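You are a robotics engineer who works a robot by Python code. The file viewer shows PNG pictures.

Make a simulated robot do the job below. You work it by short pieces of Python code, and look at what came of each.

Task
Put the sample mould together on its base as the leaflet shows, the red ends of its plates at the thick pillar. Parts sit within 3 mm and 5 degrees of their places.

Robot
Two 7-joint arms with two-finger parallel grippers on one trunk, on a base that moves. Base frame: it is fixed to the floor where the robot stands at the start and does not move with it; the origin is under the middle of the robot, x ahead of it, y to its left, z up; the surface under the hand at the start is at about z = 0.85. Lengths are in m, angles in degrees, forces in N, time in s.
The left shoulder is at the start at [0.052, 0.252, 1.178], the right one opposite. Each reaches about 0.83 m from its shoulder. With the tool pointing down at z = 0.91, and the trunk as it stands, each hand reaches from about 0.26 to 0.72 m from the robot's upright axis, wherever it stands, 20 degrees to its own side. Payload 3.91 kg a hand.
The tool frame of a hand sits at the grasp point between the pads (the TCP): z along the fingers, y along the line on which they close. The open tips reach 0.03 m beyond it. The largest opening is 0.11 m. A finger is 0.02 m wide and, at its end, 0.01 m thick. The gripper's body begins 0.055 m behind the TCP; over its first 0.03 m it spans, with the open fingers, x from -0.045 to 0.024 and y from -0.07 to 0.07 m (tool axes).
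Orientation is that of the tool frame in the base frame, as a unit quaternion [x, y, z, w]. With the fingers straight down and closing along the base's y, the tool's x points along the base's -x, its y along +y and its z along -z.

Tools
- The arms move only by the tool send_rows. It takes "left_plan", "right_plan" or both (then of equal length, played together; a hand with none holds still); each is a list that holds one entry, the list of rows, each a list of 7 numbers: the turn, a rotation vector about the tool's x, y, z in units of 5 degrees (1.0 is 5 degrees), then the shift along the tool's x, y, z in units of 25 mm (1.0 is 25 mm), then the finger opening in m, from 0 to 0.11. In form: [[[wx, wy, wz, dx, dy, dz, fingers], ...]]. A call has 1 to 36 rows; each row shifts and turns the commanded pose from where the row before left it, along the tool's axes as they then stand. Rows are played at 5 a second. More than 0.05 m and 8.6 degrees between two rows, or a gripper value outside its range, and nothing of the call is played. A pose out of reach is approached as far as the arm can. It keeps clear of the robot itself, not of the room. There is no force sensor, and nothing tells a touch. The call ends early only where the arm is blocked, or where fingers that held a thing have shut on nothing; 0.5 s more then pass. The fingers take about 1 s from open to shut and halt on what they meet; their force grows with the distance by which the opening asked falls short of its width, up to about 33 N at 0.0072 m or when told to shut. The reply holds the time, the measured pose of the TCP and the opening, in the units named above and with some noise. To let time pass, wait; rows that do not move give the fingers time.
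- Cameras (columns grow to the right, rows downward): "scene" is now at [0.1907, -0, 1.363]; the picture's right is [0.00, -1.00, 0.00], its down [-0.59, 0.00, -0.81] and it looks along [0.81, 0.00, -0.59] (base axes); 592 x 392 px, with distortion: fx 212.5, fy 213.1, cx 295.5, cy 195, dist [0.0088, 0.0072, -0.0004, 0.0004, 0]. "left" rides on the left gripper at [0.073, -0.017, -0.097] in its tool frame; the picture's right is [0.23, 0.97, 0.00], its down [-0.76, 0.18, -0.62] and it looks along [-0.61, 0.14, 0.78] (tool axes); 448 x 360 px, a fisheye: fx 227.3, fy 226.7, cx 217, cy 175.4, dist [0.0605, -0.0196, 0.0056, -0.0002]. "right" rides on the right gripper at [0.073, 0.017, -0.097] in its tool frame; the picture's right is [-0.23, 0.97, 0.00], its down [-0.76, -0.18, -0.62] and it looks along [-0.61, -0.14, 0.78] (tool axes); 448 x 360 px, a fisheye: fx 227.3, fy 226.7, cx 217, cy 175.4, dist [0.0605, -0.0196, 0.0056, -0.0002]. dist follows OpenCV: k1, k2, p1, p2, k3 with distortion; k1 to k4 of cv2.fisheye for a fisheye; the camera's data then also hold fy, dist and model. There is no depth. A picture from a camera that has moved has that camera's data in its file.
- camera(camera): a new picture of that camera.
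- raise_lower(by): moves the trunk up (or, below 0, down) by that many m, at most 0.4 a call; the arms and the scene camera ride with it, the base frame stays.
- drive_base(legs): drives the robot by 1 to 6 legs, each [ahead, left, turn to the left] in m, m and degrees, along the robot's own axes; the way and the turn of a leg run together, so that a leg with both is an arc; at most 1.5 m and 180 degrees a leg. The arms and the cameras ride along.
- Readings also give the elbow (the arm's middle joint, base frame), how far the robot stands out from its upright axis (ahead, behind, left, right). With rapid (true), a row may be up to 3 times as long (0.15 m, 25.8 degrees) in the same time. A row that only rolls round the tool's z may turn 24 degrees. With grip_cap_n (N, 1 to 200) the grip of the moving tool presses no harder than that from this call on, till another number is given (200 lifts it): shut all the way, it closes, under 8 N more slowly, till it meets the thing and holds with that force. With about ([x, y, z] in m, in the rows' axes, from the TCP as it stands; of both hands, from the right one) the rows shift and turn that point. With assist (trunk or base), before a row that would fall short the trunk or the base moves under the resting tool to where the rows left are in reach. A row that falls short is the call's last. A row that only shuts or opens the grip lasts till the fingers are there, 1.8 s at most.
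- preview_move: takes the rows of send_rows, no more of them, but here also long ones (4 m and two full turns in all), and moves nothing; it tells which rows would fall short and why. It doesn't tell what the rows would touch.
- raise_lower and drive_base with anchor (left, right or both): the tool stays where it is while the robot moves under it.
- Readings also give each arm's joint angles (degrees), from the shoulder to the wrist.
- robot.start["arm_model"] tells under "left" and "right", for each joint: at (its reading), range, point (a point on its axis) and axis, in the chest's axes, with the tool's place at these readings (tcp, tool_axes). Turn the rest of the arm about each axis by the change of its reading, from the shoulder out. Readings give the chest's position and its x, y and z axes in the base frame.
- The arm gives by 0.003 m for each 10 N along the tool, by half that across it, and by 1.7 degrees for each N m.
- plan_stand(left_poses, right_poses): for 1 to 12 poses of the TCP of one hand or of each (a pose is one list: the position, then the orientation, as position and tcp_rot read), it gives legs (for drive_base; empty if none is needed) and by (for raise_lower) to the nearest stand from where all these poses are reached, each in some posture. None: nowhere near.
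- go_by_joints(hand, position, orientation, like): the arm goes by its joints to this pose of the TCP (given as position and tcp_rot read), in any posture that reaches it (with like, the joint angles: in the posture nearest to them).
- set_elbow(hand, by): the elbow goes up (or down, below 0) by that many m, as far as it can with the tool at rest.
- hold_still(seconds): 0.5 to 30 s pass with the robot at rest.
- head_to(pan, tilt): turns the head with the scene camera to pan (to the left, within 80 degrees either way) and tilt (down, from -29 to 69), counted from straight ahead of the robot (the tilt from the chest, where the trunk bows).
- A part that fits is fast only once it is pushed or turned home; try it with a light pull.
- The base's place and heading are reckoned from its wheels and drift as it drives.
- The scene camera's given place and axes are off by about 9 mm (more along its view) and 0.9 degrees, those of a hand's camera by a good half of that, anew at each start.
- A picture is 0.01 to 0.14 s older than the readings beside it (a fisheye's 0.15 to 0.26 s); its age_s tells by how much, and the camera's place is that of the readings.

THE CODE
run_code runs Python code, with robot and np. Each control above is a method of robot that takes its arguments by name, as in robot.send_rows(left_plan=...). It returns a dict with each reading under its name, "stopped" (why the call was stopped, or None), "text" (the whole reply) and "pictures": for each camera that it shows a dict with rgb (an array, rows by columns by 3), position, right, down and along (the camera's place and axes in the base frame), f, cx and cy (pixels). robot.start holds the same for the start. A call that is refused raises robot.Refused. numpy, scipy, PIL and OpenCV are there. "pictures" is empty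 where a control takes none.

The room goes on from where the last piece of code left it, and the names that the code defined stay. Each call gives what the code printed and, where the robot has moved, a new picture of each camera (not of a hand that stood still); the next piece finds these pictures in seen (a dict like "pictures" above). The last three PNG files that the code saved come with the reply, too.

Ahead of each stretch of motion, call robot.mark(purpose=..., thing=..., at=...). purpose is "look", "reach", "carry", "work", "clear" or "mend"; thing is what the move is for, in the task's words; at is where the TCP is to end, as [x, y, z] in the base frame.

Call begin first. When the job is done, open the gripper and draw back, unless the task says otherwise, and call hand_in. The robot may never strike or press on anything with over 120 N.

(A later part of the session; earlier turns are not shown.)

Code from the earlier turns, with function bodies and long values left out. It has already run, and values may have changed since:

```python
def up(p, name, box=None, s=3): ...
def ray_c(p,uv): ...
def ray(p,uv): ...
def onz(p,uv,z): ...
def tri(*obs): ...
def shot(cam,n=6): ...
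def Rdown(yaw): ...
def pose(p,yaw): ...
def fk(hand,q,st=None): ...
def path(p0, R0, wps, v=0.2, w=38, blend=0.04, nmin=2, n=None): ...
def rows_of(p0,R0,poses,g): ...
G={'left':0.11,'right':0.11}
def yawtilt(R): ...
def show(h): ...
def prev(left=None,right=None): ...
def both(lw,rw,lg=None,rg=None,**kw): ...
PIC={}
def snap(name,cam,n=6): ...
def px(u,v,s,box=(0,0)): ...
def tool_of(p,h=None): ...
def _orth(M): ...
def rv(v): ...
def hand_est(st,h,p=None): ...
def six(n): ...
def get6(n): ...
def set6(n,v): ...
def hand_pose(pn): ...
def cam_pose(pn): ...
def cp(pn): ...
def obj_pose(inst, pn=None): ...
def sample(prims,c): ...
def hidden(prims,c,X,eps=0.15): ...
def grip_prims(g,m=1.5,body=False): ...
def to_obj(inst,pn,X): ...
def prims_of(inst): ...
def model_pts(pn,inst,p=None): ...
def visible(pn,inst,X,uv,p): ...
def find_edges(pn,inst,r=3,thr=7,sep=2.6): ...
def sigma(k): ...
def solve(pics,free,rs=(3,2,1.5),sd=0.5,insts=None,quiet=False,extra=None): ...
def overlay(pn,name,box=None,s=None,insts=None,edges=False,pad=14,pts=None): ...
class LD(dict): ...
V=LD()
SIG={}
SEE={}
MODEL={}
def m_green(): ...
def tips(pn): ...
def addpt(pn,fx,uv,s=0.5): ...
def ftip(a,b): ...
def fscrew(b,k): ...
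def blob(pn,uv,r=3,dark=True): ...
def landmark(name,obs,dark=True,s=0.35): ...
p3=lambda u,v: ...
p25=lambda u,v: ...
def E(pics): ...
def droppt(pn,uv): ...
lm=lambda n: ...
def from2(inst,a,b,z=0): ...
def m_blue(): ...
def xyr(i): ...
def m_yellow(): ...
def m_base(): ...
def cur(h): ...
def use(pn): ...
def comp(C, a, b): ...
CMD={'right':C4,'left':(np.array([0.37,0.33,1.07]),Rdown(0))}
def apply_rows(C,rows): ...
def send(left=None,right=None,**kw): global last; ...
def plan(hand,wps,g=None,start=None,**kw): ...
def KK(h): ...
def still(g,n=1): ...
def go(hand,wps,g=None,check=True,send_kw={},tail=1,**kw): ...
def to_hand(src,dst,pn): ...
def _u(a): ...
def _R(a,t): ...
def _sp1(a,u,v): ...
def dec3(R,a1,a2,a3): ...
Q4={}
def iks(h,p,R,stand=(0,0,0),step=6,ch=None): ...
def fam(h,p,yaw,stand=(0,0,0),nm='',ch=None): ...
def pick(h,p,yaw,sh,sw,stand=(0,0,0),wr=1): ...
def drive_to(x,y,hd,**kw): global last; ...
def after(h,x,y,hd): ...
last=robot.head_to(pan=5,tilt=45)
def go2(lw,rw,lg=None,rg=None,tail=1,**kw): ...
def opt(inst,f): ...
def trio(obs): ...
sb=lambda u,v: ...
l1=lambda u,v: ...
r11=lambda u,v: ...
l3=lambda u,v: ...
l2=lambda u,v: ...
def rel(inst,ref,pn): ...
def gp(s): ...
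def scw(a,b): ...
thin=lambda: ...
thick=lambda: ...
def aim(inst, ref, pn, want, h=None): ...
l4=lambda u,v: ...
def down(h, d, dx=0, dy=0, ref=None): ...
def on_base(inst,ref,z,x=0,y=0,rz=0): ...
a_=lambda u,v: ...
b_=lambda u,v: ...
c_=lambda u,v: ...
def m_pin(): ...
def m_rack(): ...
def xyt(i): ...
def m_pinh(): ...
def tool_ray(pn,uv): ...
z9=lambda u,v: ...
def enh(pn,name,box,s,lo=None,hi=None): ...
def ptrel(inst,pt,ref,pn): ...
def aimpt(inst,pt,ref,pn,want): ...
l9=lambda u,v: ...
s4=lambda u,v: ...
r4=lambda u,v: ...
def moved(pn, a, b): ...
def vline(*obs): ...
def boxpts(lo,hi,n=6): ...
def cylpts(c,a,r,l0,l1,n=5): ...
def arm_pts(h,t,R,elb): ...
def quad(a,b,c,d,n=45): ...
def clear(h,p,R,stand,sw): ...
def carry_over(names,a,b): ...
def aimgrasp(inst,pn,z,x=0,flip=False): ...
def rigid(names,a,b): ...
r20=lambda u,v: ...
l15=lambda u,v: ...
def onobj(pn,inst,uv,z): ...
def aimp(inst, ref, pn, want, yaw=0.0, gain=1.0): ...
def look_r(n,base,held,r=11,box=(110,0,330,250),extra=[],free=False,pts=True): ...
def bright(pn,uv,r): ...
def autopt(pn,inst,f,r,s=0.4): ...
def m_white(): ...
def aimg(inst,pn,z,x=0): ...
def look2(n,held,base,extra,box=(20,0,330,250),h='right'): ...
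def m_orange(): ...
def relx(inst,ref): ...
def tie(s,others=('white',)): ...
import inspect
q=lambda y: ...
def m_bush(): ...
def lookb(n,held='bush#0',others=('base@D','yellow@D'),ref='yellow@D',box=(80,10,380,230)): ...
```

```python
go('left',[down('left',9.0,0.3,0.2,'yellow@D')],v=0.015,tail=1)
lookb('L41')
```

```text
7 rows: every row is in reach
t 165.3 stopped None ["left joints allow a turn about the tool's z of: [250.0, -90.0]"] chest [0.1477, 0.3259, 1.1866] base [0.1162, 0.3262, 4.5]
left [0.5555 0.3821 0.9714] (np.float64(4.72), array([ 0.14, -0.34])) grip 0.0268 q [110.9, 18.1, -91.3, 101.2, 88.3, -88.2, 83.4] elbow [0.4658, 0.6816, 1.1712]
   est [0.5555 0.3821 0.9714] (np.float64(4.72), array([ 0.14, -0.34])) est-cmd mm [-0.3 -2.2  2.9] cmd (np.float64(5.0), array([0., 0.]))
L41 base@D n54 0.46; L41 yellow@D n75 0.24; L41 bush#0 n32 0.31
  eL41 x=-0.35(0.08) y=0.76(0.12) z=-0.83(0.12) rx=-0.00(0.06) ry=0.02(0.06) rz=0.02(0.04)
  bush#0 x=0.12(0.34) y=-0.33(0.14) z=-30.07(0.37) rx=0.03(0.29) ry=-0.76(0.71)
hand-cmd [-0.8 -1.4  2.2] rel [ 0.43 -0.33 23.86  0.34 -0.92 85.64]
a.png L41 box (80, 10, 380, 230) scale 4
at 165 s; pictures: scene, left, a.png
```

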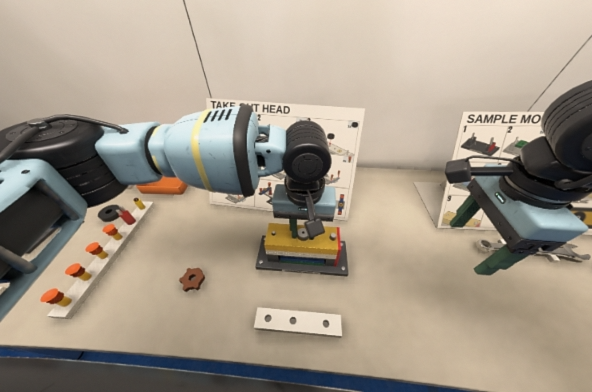

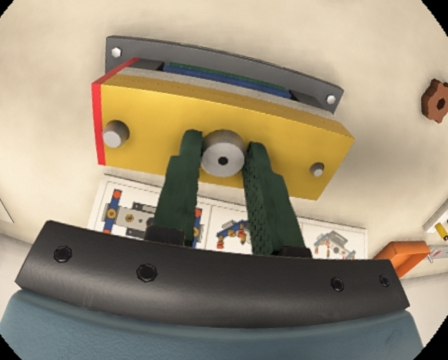

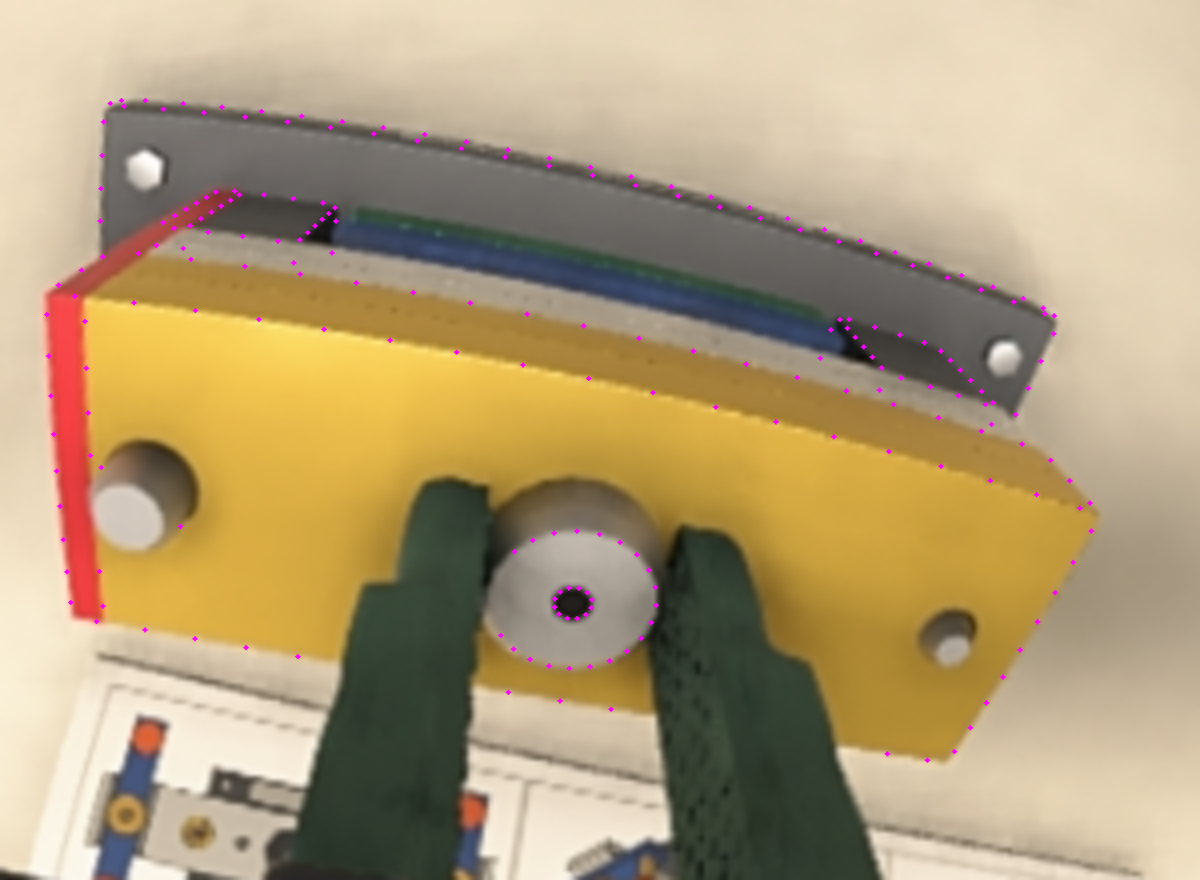

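```python
snap('S25','scene',12)
up(PIC['S25'],'a.png',(30,150,200,330),6)
c=cp('S25')
print(onz(c,np.array([[108,212.]]),0.867))
q=lambda y:list(map(float,Rdown(y).as_quat()))
print(last['text'])
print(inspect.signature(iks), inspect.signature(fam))
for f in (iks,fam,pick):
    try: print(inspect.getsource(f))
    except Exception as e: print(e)
```

```text
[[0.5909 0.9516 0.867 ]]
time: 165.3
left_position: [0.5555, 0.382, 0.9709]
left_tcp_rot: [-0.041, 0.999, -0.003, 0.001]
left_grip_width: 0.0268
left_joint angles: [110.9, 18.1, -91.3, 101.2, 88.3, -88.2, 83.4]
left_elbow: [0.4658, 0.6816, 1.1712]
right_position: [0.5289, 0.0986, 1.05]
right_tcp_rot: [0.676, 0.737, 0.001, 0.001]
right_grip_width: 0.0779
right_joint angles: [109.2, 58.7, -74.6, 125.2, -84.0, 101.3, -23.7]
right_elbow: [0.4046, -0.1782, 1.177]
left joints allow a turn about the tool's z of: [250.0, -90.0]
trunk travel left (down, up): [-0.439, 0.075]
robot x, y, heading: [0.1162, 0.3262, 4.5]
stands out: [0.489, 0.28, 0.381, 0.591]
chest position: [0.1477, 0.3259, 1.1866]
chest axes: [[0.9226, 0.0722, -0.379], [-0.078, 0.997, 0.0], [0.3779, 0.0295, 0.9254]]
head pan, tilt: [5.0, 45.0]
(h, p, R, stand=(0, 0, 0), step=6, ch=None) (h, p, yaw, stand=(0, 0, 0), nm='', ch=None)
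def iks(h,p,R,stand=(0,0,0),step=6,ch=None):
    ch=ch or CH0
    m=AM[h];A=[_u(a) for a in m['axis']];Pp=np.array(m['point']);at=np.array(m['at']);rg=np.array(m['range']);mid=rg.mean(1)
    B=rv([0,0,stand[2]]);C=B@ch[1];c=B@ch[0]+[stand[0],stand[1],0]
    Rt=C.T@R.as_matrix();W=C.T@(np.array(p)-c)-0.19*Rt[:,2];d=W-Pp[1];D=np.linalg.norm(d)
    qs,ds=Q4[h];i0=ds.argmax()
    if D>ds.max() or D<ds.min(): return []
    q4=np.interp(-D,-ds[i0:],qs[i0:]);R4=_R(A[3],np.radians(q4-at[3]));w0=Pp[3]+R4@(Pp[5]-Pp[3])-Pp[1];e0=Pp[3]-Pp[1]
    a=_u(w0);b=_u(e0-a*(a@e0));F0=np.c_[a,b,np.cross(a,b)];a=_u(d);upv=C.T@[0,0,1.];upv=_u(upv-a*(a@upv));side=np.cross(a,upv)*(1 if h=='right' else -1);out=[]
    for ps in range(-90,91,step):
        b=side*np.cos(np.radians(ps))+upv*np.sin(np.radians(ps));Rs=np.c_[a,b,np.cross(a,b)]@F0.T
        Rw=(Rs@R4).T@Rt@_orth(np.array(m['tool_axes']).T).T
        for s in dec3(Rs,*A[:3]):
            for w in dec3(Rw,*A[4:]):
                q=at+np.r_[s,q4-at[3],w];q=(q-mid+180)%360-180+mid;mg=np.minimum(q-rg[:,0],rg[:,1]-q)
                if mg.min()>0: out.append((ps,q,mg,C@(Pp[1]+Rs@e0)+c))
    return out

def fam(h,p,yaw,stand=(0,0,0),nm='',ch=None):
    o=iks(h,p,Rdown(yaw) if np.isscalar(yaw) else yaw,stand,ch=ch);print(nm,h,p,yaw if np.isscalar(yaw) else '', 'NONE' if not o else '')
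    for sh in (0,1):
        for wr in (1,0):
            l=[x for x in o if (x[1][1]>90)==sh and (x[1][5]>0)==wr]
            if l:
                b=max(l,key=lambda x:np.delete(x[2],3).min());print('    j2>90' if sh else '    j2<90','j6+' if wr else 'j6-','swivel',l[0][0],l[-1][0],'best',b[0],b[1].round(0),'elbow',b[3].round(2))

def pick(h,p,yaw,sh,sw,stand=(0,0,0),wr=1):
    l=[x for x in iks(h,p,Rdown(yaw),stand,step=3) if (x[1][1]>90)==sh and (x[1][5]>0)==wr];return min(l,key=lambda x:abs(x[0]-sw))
at 165 s; pictures: a.png
```

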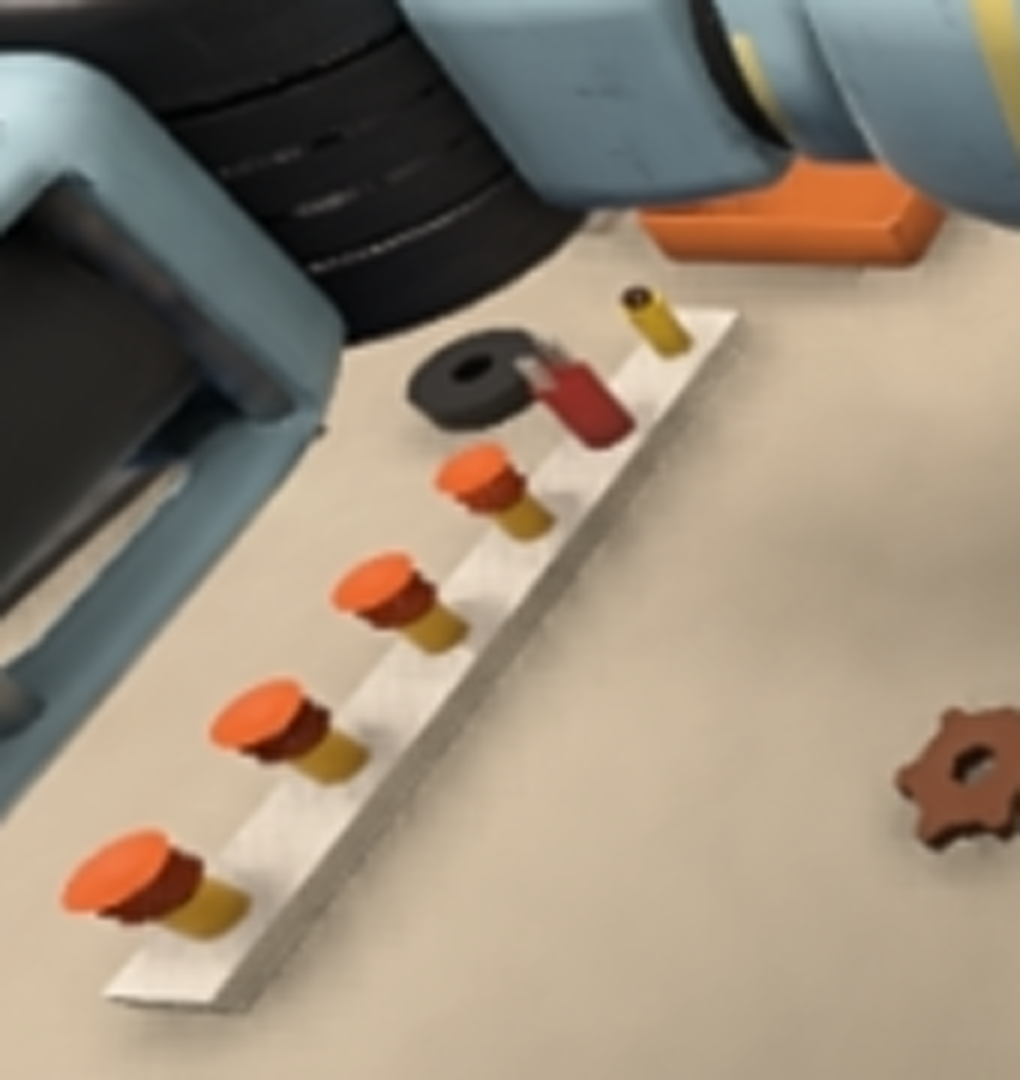

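```python
c=cp('S25');f6=lambda u,v:[30+(u+.5)/6-.5,150+(v+.5)/6-.5]
print('ring',onz(c,np.array([f6(473,370)]),0.867))
print('rack corners',onz(c,np.array([f6(105,995),f6(213,1001),f6(740,312),f6(675,311)]),0.866))
print('red base',onz(c,np.array([f6(607,428)]),0.866),'yellow',onz(c,np.array([f6(675,345)]),0.866),'cup',onz(c,np.array([f6(535,525)]),0.866))
for z in (0.90,0.91,0.92,0.93): print(z,'red top',onz(c,np.array([f6(535,350)]),z),'cup top',onz(c,np.array([f6(472,466)]),z))
print(Q4['left'][1].max())
p,R=CMD['left']
for yaw in (50,95):
    ps=[(p+[0,0,0.06],R),(np.array([0.56,0.7,1.03]),Rdown((yaw+5)/2)),(np.array([0.592,0.953,1.0]),Rdown(yaw)),(np.array([0.592,0.953,0.883]),Rdown(yaw))]
    prev(left=rows_of(p,R,ps,0.07))
for st in [(0.1162,0.3262,4.5),(0.13,0.45,4.5),(0.15,0.48,4.5),(0.16,0.5,4.5)]:
    print(st)
    fam('left',[0.592,0.953,0.883],60,st);fam('left',[0.555,0.383,0.975],5,st)
```

```text
ring [[0.5936 0.9526 0.867 ]]
rack corners [[0.3388 0.86   0.866 ]
 [0.342  0.8245 0.866 ]
 [0.6498 0.8529 0.866 ]
 [0.645  0.8853 0.866 ]]
red base [[0.5733 0.8668 0.866 ]] yellow [[0.6245 0.8701 0.866 ]] cup [[0.5211 0.8601 0.866 ]]
0.9 red top [[0.5874 0.8928 0.9   ]] cup top [[0.5261 0.8708 0.9   ]]
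0.91 red top [[0.5806 0.8806 0.91  ]] cup top [[0.5207 0.859  0.91  ]]
0.92 red top [[0.5738 0.8683 0.92  ]] cup top [[0.5153 0.8473 0.92  ]]
0.93 red top [[0.5671 0.8561 0.93  ]] cup top [[0.51   0.8355 0.93  ]]
0.642430068408578
4 rows: every row is in reach
4 rows: every row is in reach
(0.1162, 0.3262, 4.5)
 left [0.592, 0.953, 0.883] 60 
    j2<90 j6+ swivel -72 42 best 12 [ 105.   63.  -99.   58.  -85.   75. -129.] elbow [0.3  0.88 1.15]
    j2<90 j6- swivel -90 42 best 12 [105.  63. -99.  58.  95. -75.  51.] elbow [0.3  0.88 1.15]
    j2>90 j6+ swivel 24 90 best 54 [ -48.  130.   21.   58.  -44.   56. -139.] elbow [0.35 0.85 1.23]
    j2>90 j6- swivel 24 72 best 54 [-48. 130.  21.  58. 136. -56.  41.] elbow [0.35 0.85 1.23]
 left [0.555, 0.383, 0.975] 5 
    j2<90 j6+ swivel -30 72 best 18 [ 125.   16. -107.  101.  -80.   75.  -97.] elbow [0.46 0.67 1.24]
    j2<90 j6- swivel -30 72 best 18 [ 125.   16. -107.  101.  100.  -75.   83.] elbow [0.46 0.67 1.24]
(0.13, 0.45, 4.5)
 left [0.592, 0.953, 0.883] 60 
    j2<90 j6+ swivel -54 36 best 12 [ 110.   66. -104.   87.  -90.   73. -103.] elbow [0.3  1.01 1.16]
    j2<90 j6- swivel -54 36 best 12 [ 110.   66. -104.   87.   90.  -73.   77.] elbow [0.3  1.01 1.16]
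    j2>90 j6+ swivel 18 72 best 36 [ -43.  124.   34.   87.  -72.   56. -106.] elbow [0.33 0.99 1.24]
    j2>90 j6- swivel 18 72 best 36 [-43. 124.  34.  87. 108. -56.  74.] elbow [0.33 0.99 1.24]
 left [0.555, 0.383, 0.975] 5 
    j2<90 j6+ swivel -36 72 best 0 [112.  -3. -91.  86. -91.  89. -90.] elbow [0.5  0.69 1.17]
    j2<90 j6- swivel -36 72 best 0 [112.  -3. -91.  86.  89. -89.  90.] elbow [0.5  0.69 1.17]
(0.15, 0.48, 4.5)
 left [0.592, 0.953, 0.883] 60 
    j2<90 j6+ swivel -48 30 best 12 [ 111.   68. -106.   95.  -92.   73.  -96.] elbow [0.31 1.04 1.17]
    j2<90 j6- swivel -48 30 best 12 [ 111.   68. -106.   95.   88.  -73.   84.] elbow [0.31 1.04 1.17]
    j2>90 j6+ swivel 18 66 best 36 [-40. 123.  31.  95. -76.  55. -99.] elbow [0.34 1.02 1.25]
    j2>90 j6- swivel 18 66 best 36 [-40. 123.  31.  95. 104. -55.  81.] elbow [0.34 1.02 1.25]
 left [0.555, 0.383, 0.975] 5 
    j2<90 j6+ swivel -36 60 best 0 [112.  -7. -91.  85. -91.  89. -87.] elbow [0.51 0.69 1.17]
    j2<90 j6- swivel -36 60 best 0 [112.  -7. -91.  85.  89. -89.  93.] elbow [0.51 0.69 1.17]
(0.16, 0.5, 4.5)
 left [0.592, 0.953, 0.883] 60 
    j2<90 j6+ swivel -42 30 best 12 [ 112.   68. -107.  100.  -93.   73.  -92.] elbow [0.32 1.06 1.17]
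    j2<90 j6- swivel -42 30 best 12 [ 112.   68. -107.  100.   87.  -73.   88.] elbow [0.32 1.06 1.17]
    j2>90 j6+ swivel 18 66 best 36 [-38. 123.  30. 100. -78.  54. -94.] elbow [0.35 1.04 1.25]
    j2>90 j6- swivel 18 66 best 36 [-38. 123.  30. 100. 102. -54.  86.] elbow [0.35 1.04 1.25]
 left [0.555, 0.383, 0.975] 5 
    j2<90 j6+ swivel -36 54 best 0 [111. -11. -91.  83. -91.  89. -86.] elbow [0.52 0.69 1.17]
    j2<90 j6- swivel -36 54 best 0 [111. -11. -91.  83.  89. -89.  94.] elbow [0.52 0.69 1.17]
at 165 s; pictures: scene
```

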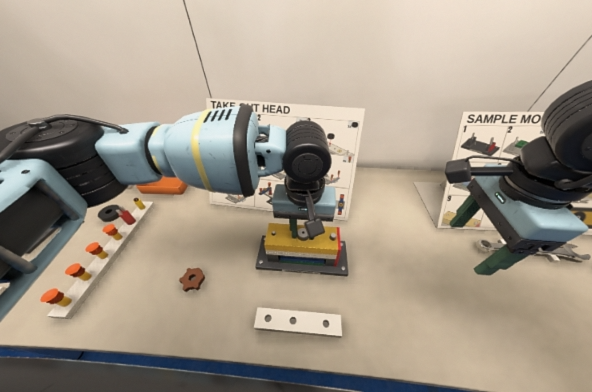

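```python
p,R=CMD['left']
robot.mark(purpose='clear',thing='sprue bush',at=[0.556,0.385,1.015])
G['left']=0.046
rows=still(0.046)+plan('left',[(p+[0,0,0.046],R)],v=0.12)
if prev(left=rows)=='every row is in reach': send(left=rows)
on_base('bush@D2','yellow@D',V['yellow@D.z']+V['y.H']+0.3)
snap('L42','left',10);snap('S26','scene',10);SEE['L42']=['base@D','yellow@D','bush@D2'];SEE['S26']=['base@D','yellow@D','bush@D2','rack@D']
solve(['L42','S26'],E(['L42','S26'])+['bush@D2.x','bush@D2.y','bush@D2.z'],rs=(3,2,1.5))
print(rel('bush@D2','yellow@D','L42'))
overlay('L42','a.png',(100,20,360,200))
```

```text
5 rows: every row is in reach
t 167.0 stopped None ["left joints allow a turn about the tool's z of: [250.0, -90.0]"] chest [0.1467, 0.326, 1.1891] base [0.1162, 0.3262, 4.5]
left [0.5546 0.382  1.015 ] (np.float64(4.71), array([ 0.08, -0.34])) grip 0.0459 q [114.5, 18.0, -88.7, 101.1, 92.6, -91.2, 83.4] elbow [0.4661, 0.6782, 1.1936]
   est [0.5546 0.382  1.015 ] (np.float64(4.71), array([ 0.08, -0.34])) est-cmd mm [-1.3 -2.4  0.4] cmd (np.float64(5.0), array([0., 0.]))
L42 base@D n47 0.51; L42 yellow@D n78 0.19; L42 bush@D2 n43 0.34; S26 base@D n43 0.24; S26 yellow@D n45 0.28; S26 bush@D2 n28 0.21; S26 rack@D n61 0.19
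  eL42 x=0.55(0.12) y=-0.25(0.15) z=-0.24(0.16) rx=-0.03(0.06) ry=-0.03(0.06) rz=0.04(0.05)
  eS26 x=-0.39(0.43) y=0.21(0.43) z=-0.09(0.42) rx=0.04(0.05) ry=0.06(0.05) rz=-0.02(0.05)
  bush@D2 x=555.10(0.43) y=382.37(0.21) z=91.09(0.92)
[ 0.45 -0.47 24.46  0.    0.    0.  ]
a.png L42 box (100, 20, 360, 200) scale 4
at 167 s; pictures: scene, left, a.png
```

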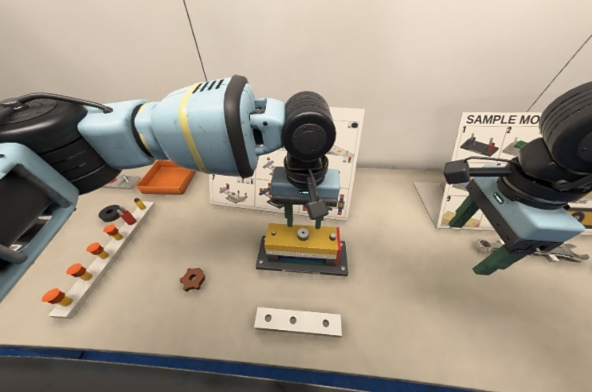

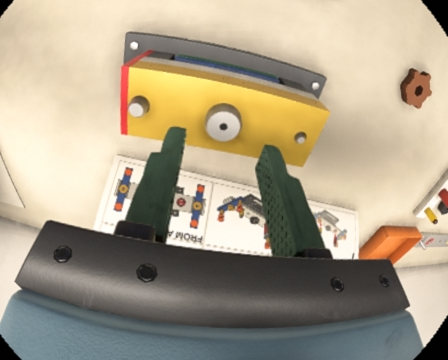

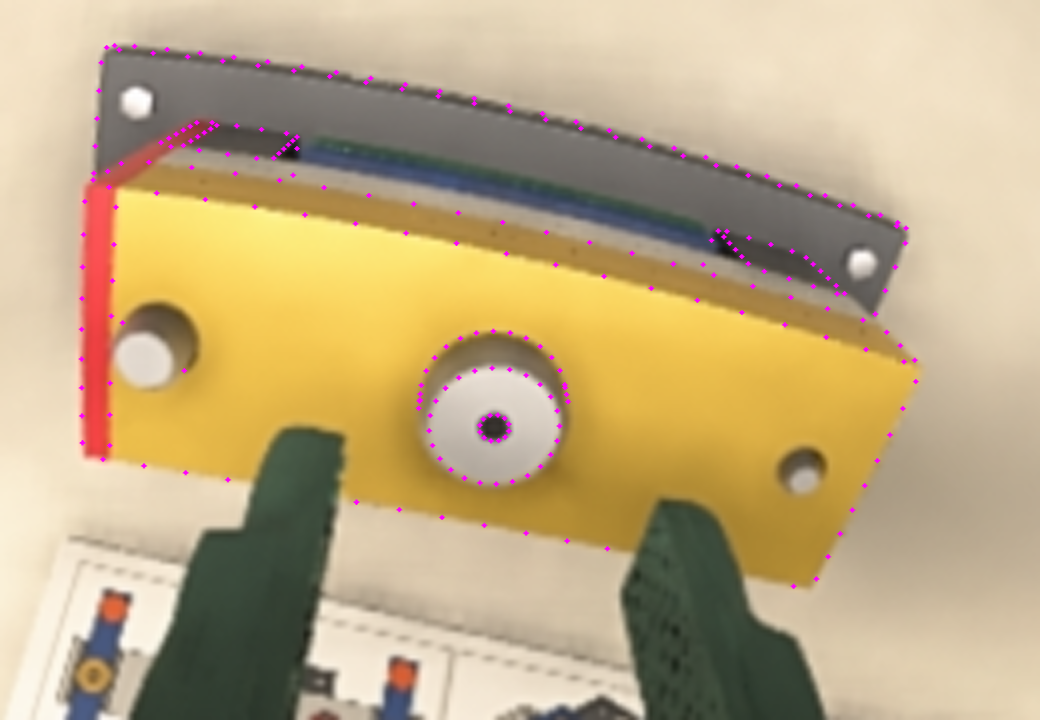

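```python
robot.mark(purpose='reach',thing='locating ring',at=[0.593,0.953,0.883])
go('left',[(np.array([0.593,0.953,1.015]),Rdown(65)),(np.array([0.593,0.953,0.945]),Rdown(65))],g=0.074,v=0.2,blend=0.035,tail=1)
snap('L43','left',10);snap('S27','scene',10)
up(PIC['L43'],'a.png',(60,20,400,260),3);up(PIC['S27'],'b.png',(30,100,200,280),6)
```

```text
20 rows: every row is in reach
t 171.2 stopped None ["left joints allow a turn about the tool's z of: [220.0, -110.0]"] chest [0.1477, 0.3263, 1.1873] base [0.1162, 0.3262, 4.5]
left [0.5941 0.9515 0.9419] (np.float64(65.12), array([ 0.05, -0.4 ])) grip 0.0739 q [106.1, 63.9, -89.4, 59.7, 90.6, -84.5, 56.4] elbow [0.2995, 0.8772, 1.1625]
   est [0.5941 0.9515 0.9419] (np.float64(65.12), array([ 0.05, -0.4 ])) est-cmd mm [ 1.1 -1.5 -3.1] cmd (np.float64(65.0), array([0., 0.]))
at 171 s; pictures: scene, left, a.png, b.png
```

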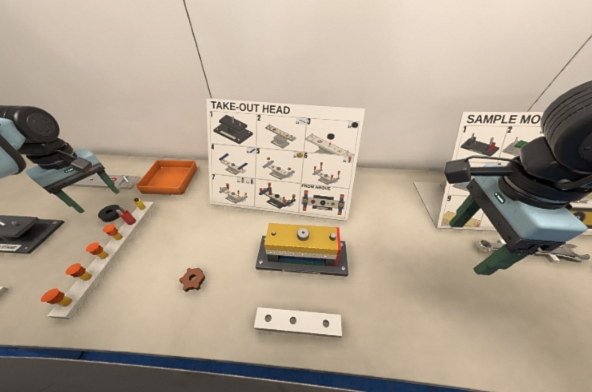

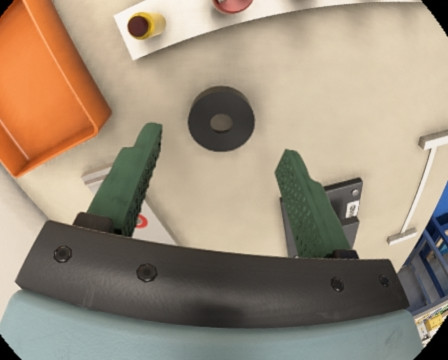

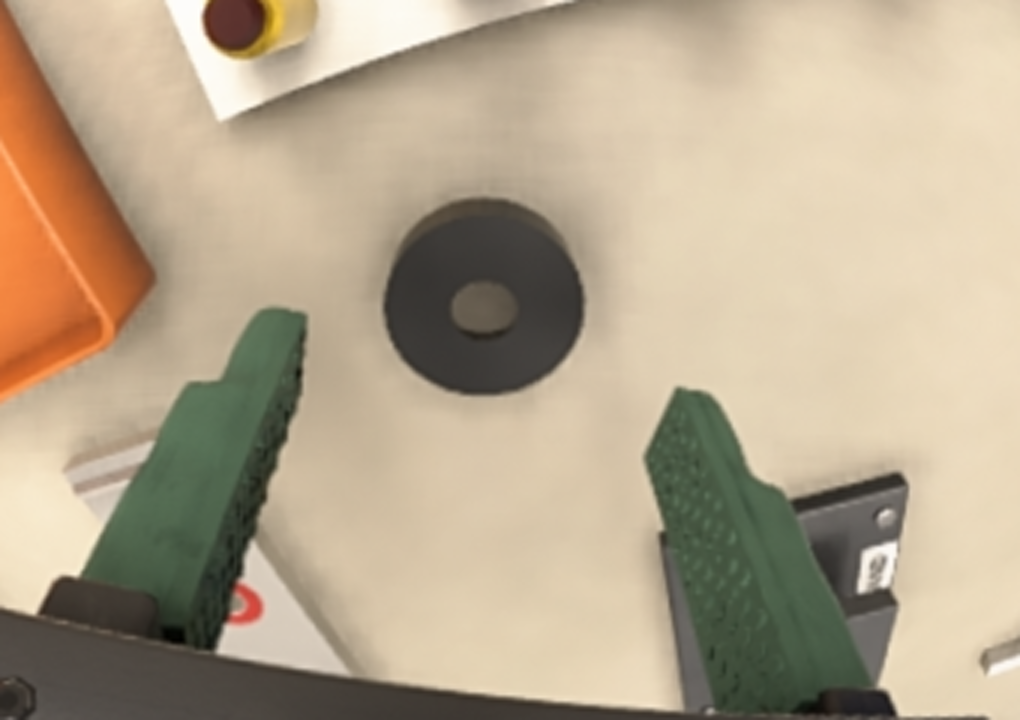

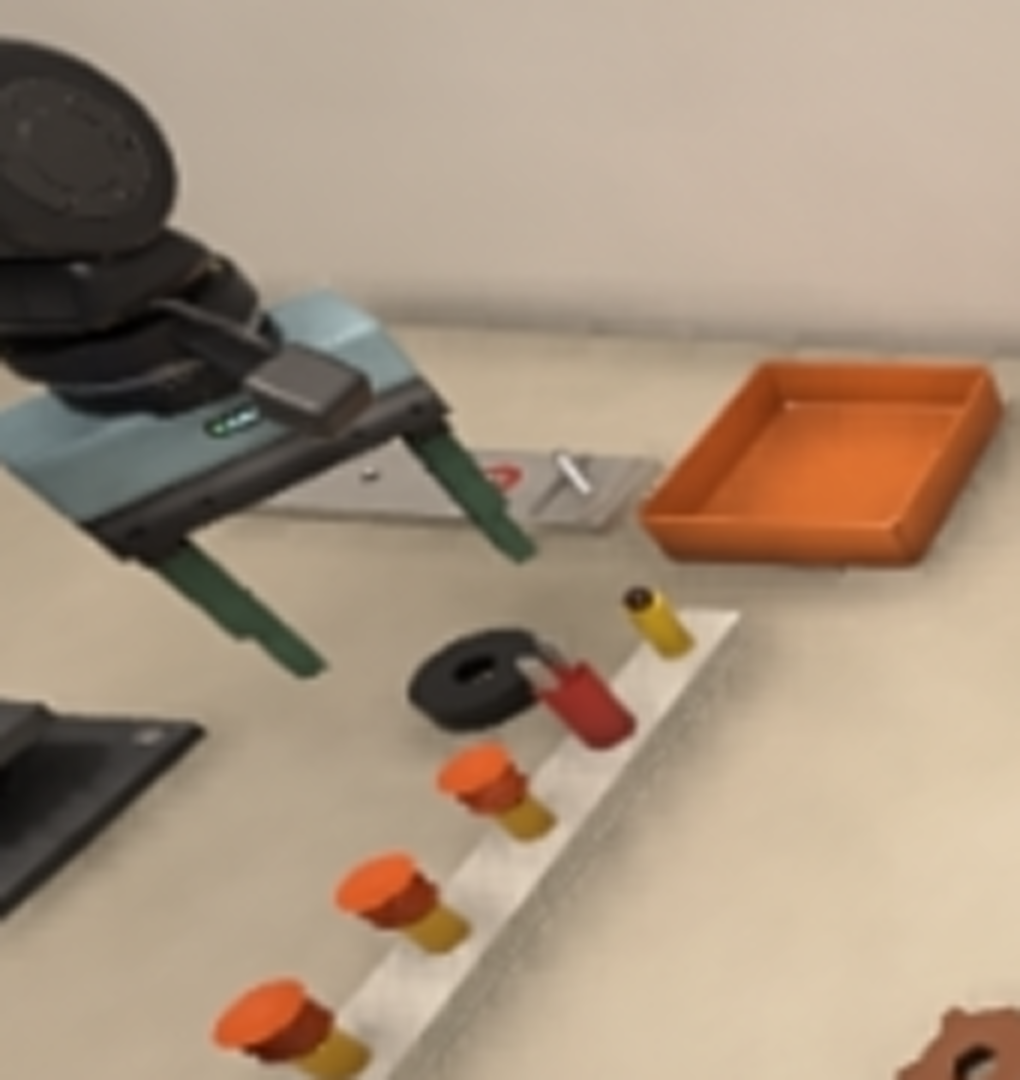

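```python
V['r.R']=26.0;V['r.H']=16.0;V['r.ri']=9.0
SIG['r.R']=(26,2);SIG['r.H']=(16,3);SIG['r.ri']=(9,2)
def m_ring(): return [('cyl',0,0,V['r.R'],0,V['r.H'],3),('circ',0,0,V['r.H'],V['r.R'],40),('circ',0,0,0,V['r.R']+0.02,40),('circ',0,0,V['r.H'],V['r.ri'],16)]
MODEL['ring']=m_ring
c=cp('L43');p0=onz(c,np.array([[60+484.5/3-.5,20+308/3-.5]]),0.8662)[0];print(p0)
set6('ring@D',[p0[0]*1000,p0[1]*1000,0,0,0,65])
SEE['L43']=['ring@D'];SEE['S27']=['ring@D','base@D','yellow@D','rack@D']
solve(['L43','S27'],E(['L43','S27'])+['ring@D.x','ring@D.y','r.R','r.H','r.ri'],rs=(3,2,1.5))
overlay('L43','a.png',(170,70,275,165),s=9);overlay('S27','b.png',(85,190,140,235),s=16)
print(hand_pose('L43')[0],aimg('ring@D','L43',32.5)[0])
```

```text
[0.595  0.9549 0.8662]
L43 ring@D n52 0.28; S27 ring@D n52 0.36; S27 base@D n43 0.24; S27 yellow@D n74 0.36; S27 rack@D n62 0.22
  eL43 x=-0.12(0.47) y=-0.15(0.50) z=-0.18(0.56) rx=-0.00(0.07) ry=0.00(0.07) rz=0.00(0.07)
  eS27 x=-0.46(0.41) y=0.17(0.37) z=-0.11(0.39) rx=0.06(0.04) ry=0.06(0.05) rz=-0.02(0.04)
  ring@D x=595.17(0.48) y=956.00(0.60)
  r R=26.58(0.17) H=15.45(0.52) ri=8.65(0.13)
a.png L43 box (170, 70, 275, 165) scale 9
b.png S27 box (85, 190, 140, 235) scale 16
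[0.5939 0.9513 0.9421] [0.5943 0.9577 0.8857]
at 171 s; pictures: a.png, b.png
```

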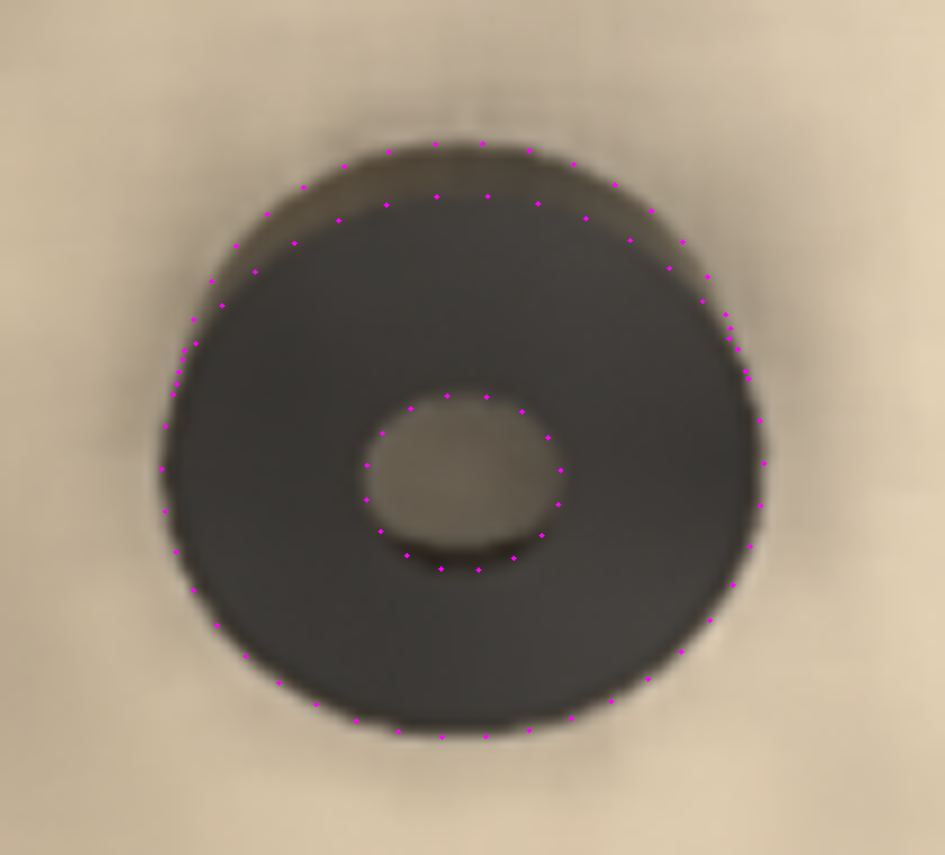

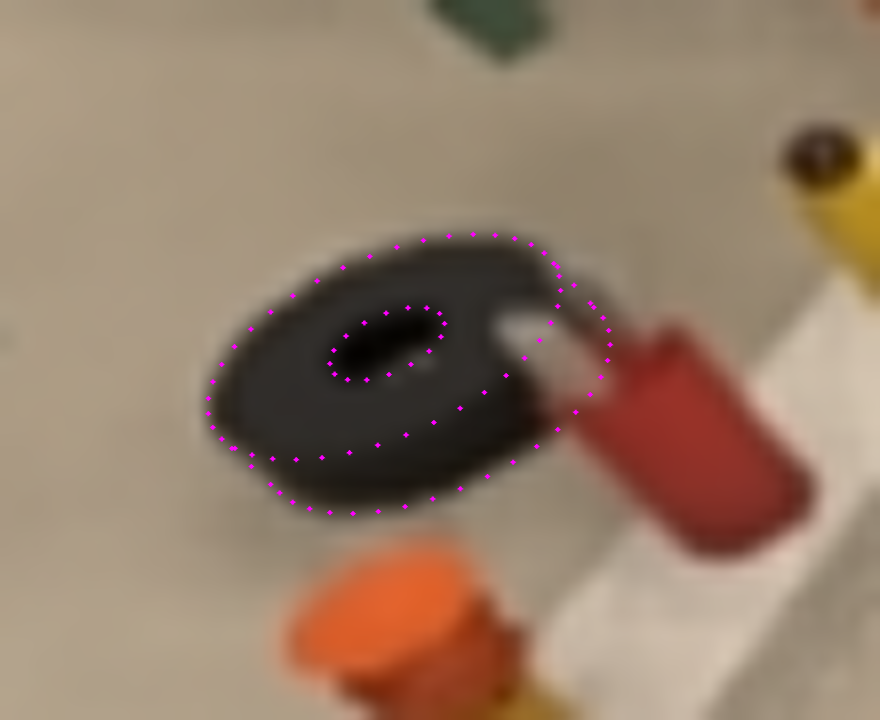

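```python
a=aimg('ring@D','L43',32.0)
go('left',[a],v=0.09,tail=1)
snap('L44','left',10);SEE['L44']=['ring@D']
solve(['L43','S27','L44'],E(['L43','S27','L44'])+['ring@D.x','ring@D.y','r.R','r.H','r.ri'],rs=(4,3,2,1.5))
to_hand('ring@D','ring#0','L44');print(get6('ring#0'),hand_pose('L44')[0])
overlay('L44','a.png',(120,70,330,230))
```

```text
7 rows: every row is in reach
t 172.7 stopped None ["left joints allow a turn about the tool's z of: [220.0, -120.0]"] chest [0.148, 0.3263, 1.187] base [0.1163, 0.3262, 4.5]
left [0.5963 0.9556 0.8825] (np.float64(65.13), array([ 0.08, -0.4 ])) grip 0.0739 q [100.6, 61.0, -91.8, 54.3, 92.9, -77.0, 53.7] elbow [0.3072, 0.8696, 1.1423]
   est [0.5963 0.9556 0.8825] (np.float64(65.13), array([ 0.08, -0.4 ])) est-cmd mm [ 2.  -2.1 -2.7] cmd (np.float64(65.0), array([0., 0.]))
L43 ring@D n52 0.30; S27 ring@D n52 0.36; S27 base@D n43 0.25; S27 yellow@D n73 0.32; S27 rack@D n62 0.22; L44 ring@D n48 0.23
  eL43 x=0.06(0.38) y=-0.32(0.40) z=-0.52(0.50) rx=-0.01(0.07) ry=-0.00(0.07) rz=-0.00(0.07)
  eS27 x=-0.39(0.41) y=0.30(0.36) z=-0.21(0.39) rx=0.05(0.04) ry=0.06(0.05) rz=-0.04(0.04)
  eL44 x=-0.35(0.37) y=0.39(0.40) z=0.71(0.39) rx=0.01(0.07) ry=0.00(0.07) rz=-0.00(0.07)
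  ring@D x=595.34(0.37) y=955.69(0.45)
  r R=26.51(0.13) H=15.36(0.33) ri=8.72(0.08)
[ -0.3222   0.4803 -32.9721   0.2269  -0.3291  -0.1225] [0.5959 0.956  0.8832]
a.png L44 box (120, 70, 330, 230) scale 5
at 173 s; pictures: scene, left, a.png
```

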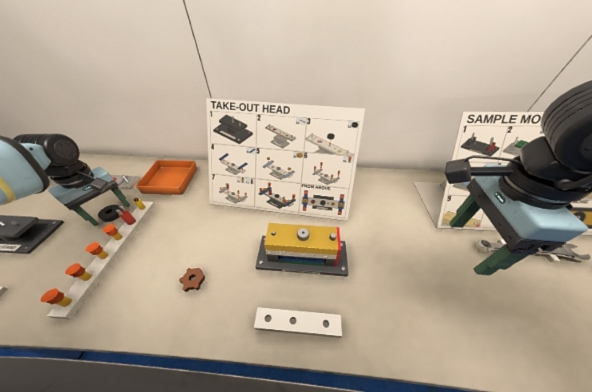

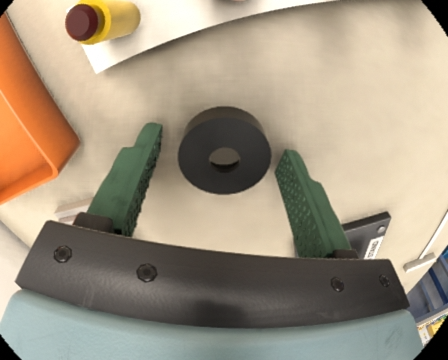

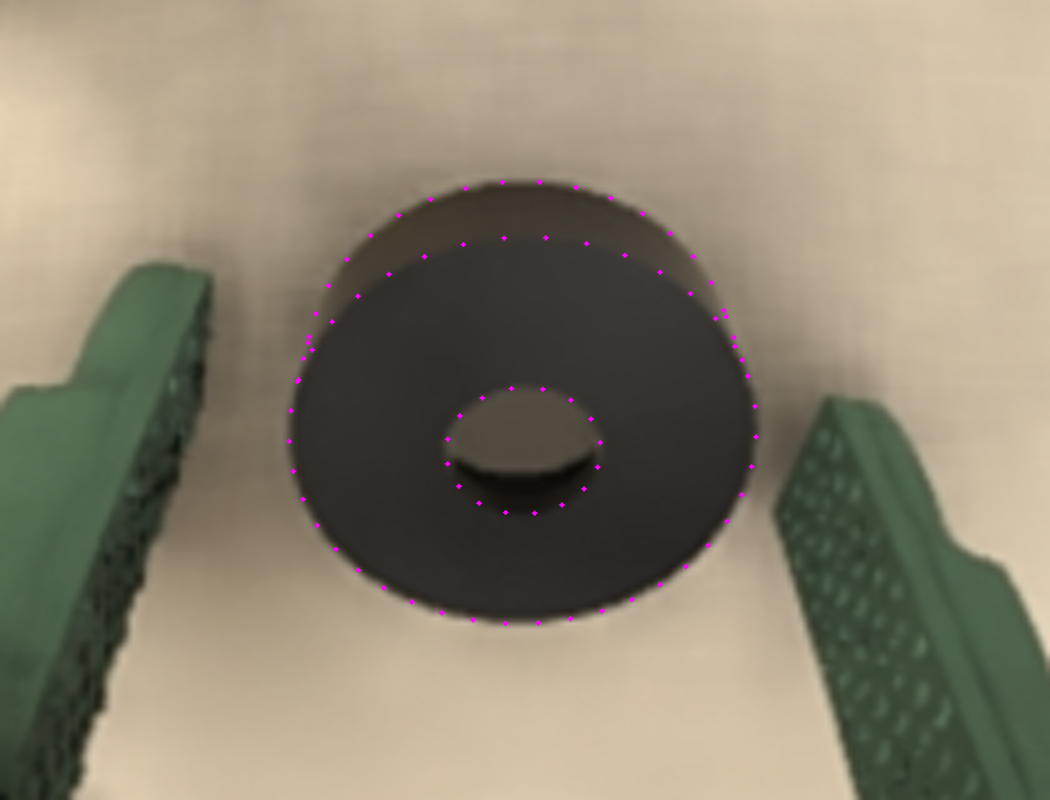

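```python
send(left=still(0.0),grip_cap_n=22)
snap('L45','left',10);SEE['L45']=['ring#0']
SIG['ring#0.rx']=(0,0.3);SIG['ring#0.ry']=(-0.3,0.6);SIG['ring#0.z']=(-32.9,0.6)
solve(['L45'],['ring#0.'+k for k in('x','y','z','rx','ry')],rs=(3,2,1.5))
overlay('L45','a.png',(120,70,330,230))
# the recess's lower rim as seen through the hole
c=cp('L44');q_=onz(c,np.array([[120+523.5/5-.5,70+475.5/5-.5]]),0.8502)[0];print('recess radius',np.linalg.norm(q_[:2]*1000-get6('ring@D')[:2]))
```

```text
t 173.9 stopped None ["left joints allow a turn about the tool's z of: [220.0, -120.0]"] chest [0.1479, 0.3263, 1.187] base [0.1163, 0.3262, 4.5]
left [0.596  0.9564 0.883 ] (np.float64(65.12), array([ 0.02, -0.34])) grip 0.053 q [100.5, 61.0, -91.8, 54.2, 92.8, -77.0, 53.6] elbow [0.3072, 0.8696, 1.1423]
   est [0.596  0.9564 0.883 ] (np.float64(65.12), array([ 0.02, -0.34])) est-cmd mm [ 1.7 -1.3 -2.2] cmd (np.float64(65.0), array([0., 0.]))
L45 ring#0 n47 0.28
  ring#0 x=-0.37(0.20) y=-0.57(0.10) z=-31.19(0.26) rx=-0.03(0.26) ry=-0.53(0.36)
a.png L45 box (120, 70, 330, 230) scale 5
recess radius 14.327514855861354
at 174 s; pictures: scene, left, a.png
```

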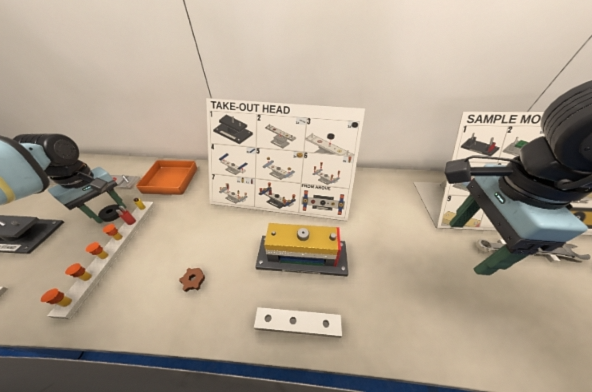

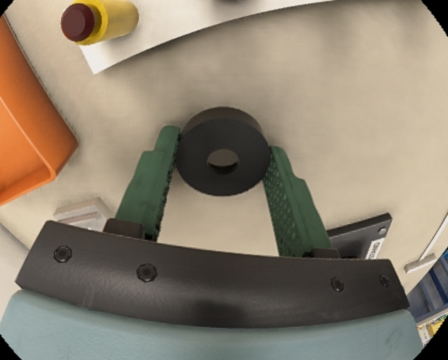

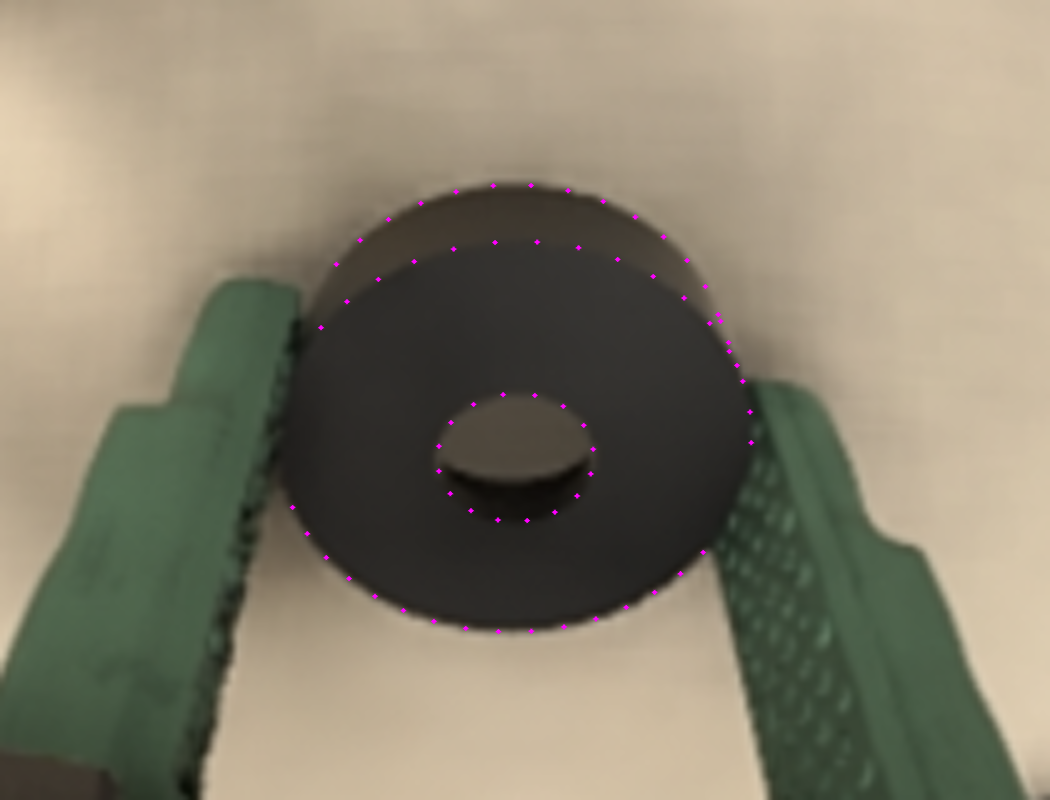

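```python
robot.mark(purpose='carry',thing='locating ring',at=[0.5554,0.3827,0.973])
p,R=CMD['left']
go('left',[(np.array([p[0]-0.002,p[1]-0.002,1.02]),R),(np.array([0.556,0.384,1.02]),Rdown(5)),(np.array([0.556,0.384,0.998]),Rdown(5))],v=0.17,blend=0.04,tail=1)
snap('L46','left',10);snap('S28','scene',10)
SEE['L46']=['base@D','yellow@D','ring#0'];SIG['ring#0.z']=(-32,1.5)
solve(['L46'],E(['L46'])+['ring#0.'+k for k in('x','y','z','rx','ry')],rs=(3,2,1.5))
print('hand-cmd',((hand_pose('L46')[0]-CMD['left'][0])*1000).round(1),'rel',rel('ring#0','yellow@D','L46'))
overlay('L46','a.png',(80,10,380,230));up(PIC['S28'],'b.png',(240,190,370,300),8)
```

```text
25 rows: every row is in reach
t 179.1 stopped None ["left joints allow a turn about the tool's z of: [250.0, -90.0]"] chest [0.148, 0.3262, 1.1871] base [0.1163, 0.3262, 4.5]
left [0.554  0.383  0.9987] (np.float64(4.95), array([ 0.01, -0.47])) grip 0.053 q [112.9, 18.2, -89.3, 101.4, 90.9, -90.3, 83.7] elbow [0.4657, 0.6815, 1.1822]
   est [0.554  0.383  0.9987] (np.float64(4.95), array([ 0.01, -0.47])) est-cmd mm [-2.  -1.   0.7] cmd (np.float64(5.0), array([0., 0.]))
L46 base@D n48 0.53; L46 yellow@D n66 0.25; L46 ring#0 n47 0.27
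  eL46 x=1.15(0.11) y=-0.34(0.14) z=0.23(0.16) rx=-0.00(0.06) ry=-0.01(0.06) rz=0.01(0.05)
  ring#0 x=-0.65(0.20) y=-0.56(0.10) z=-30.87(0.26) rx=0.06(0.26) ry=-0.20(0.39)
hand-cmd [-0.9 -1.4  0.9] rel [ 1.01 -1.16 51.13 -0.19 -0.4  89.85]
a.png L46 box (80, 10, 380, 230) scale 4
at 179 s; pictures: scene, left, a.png, b.png
```

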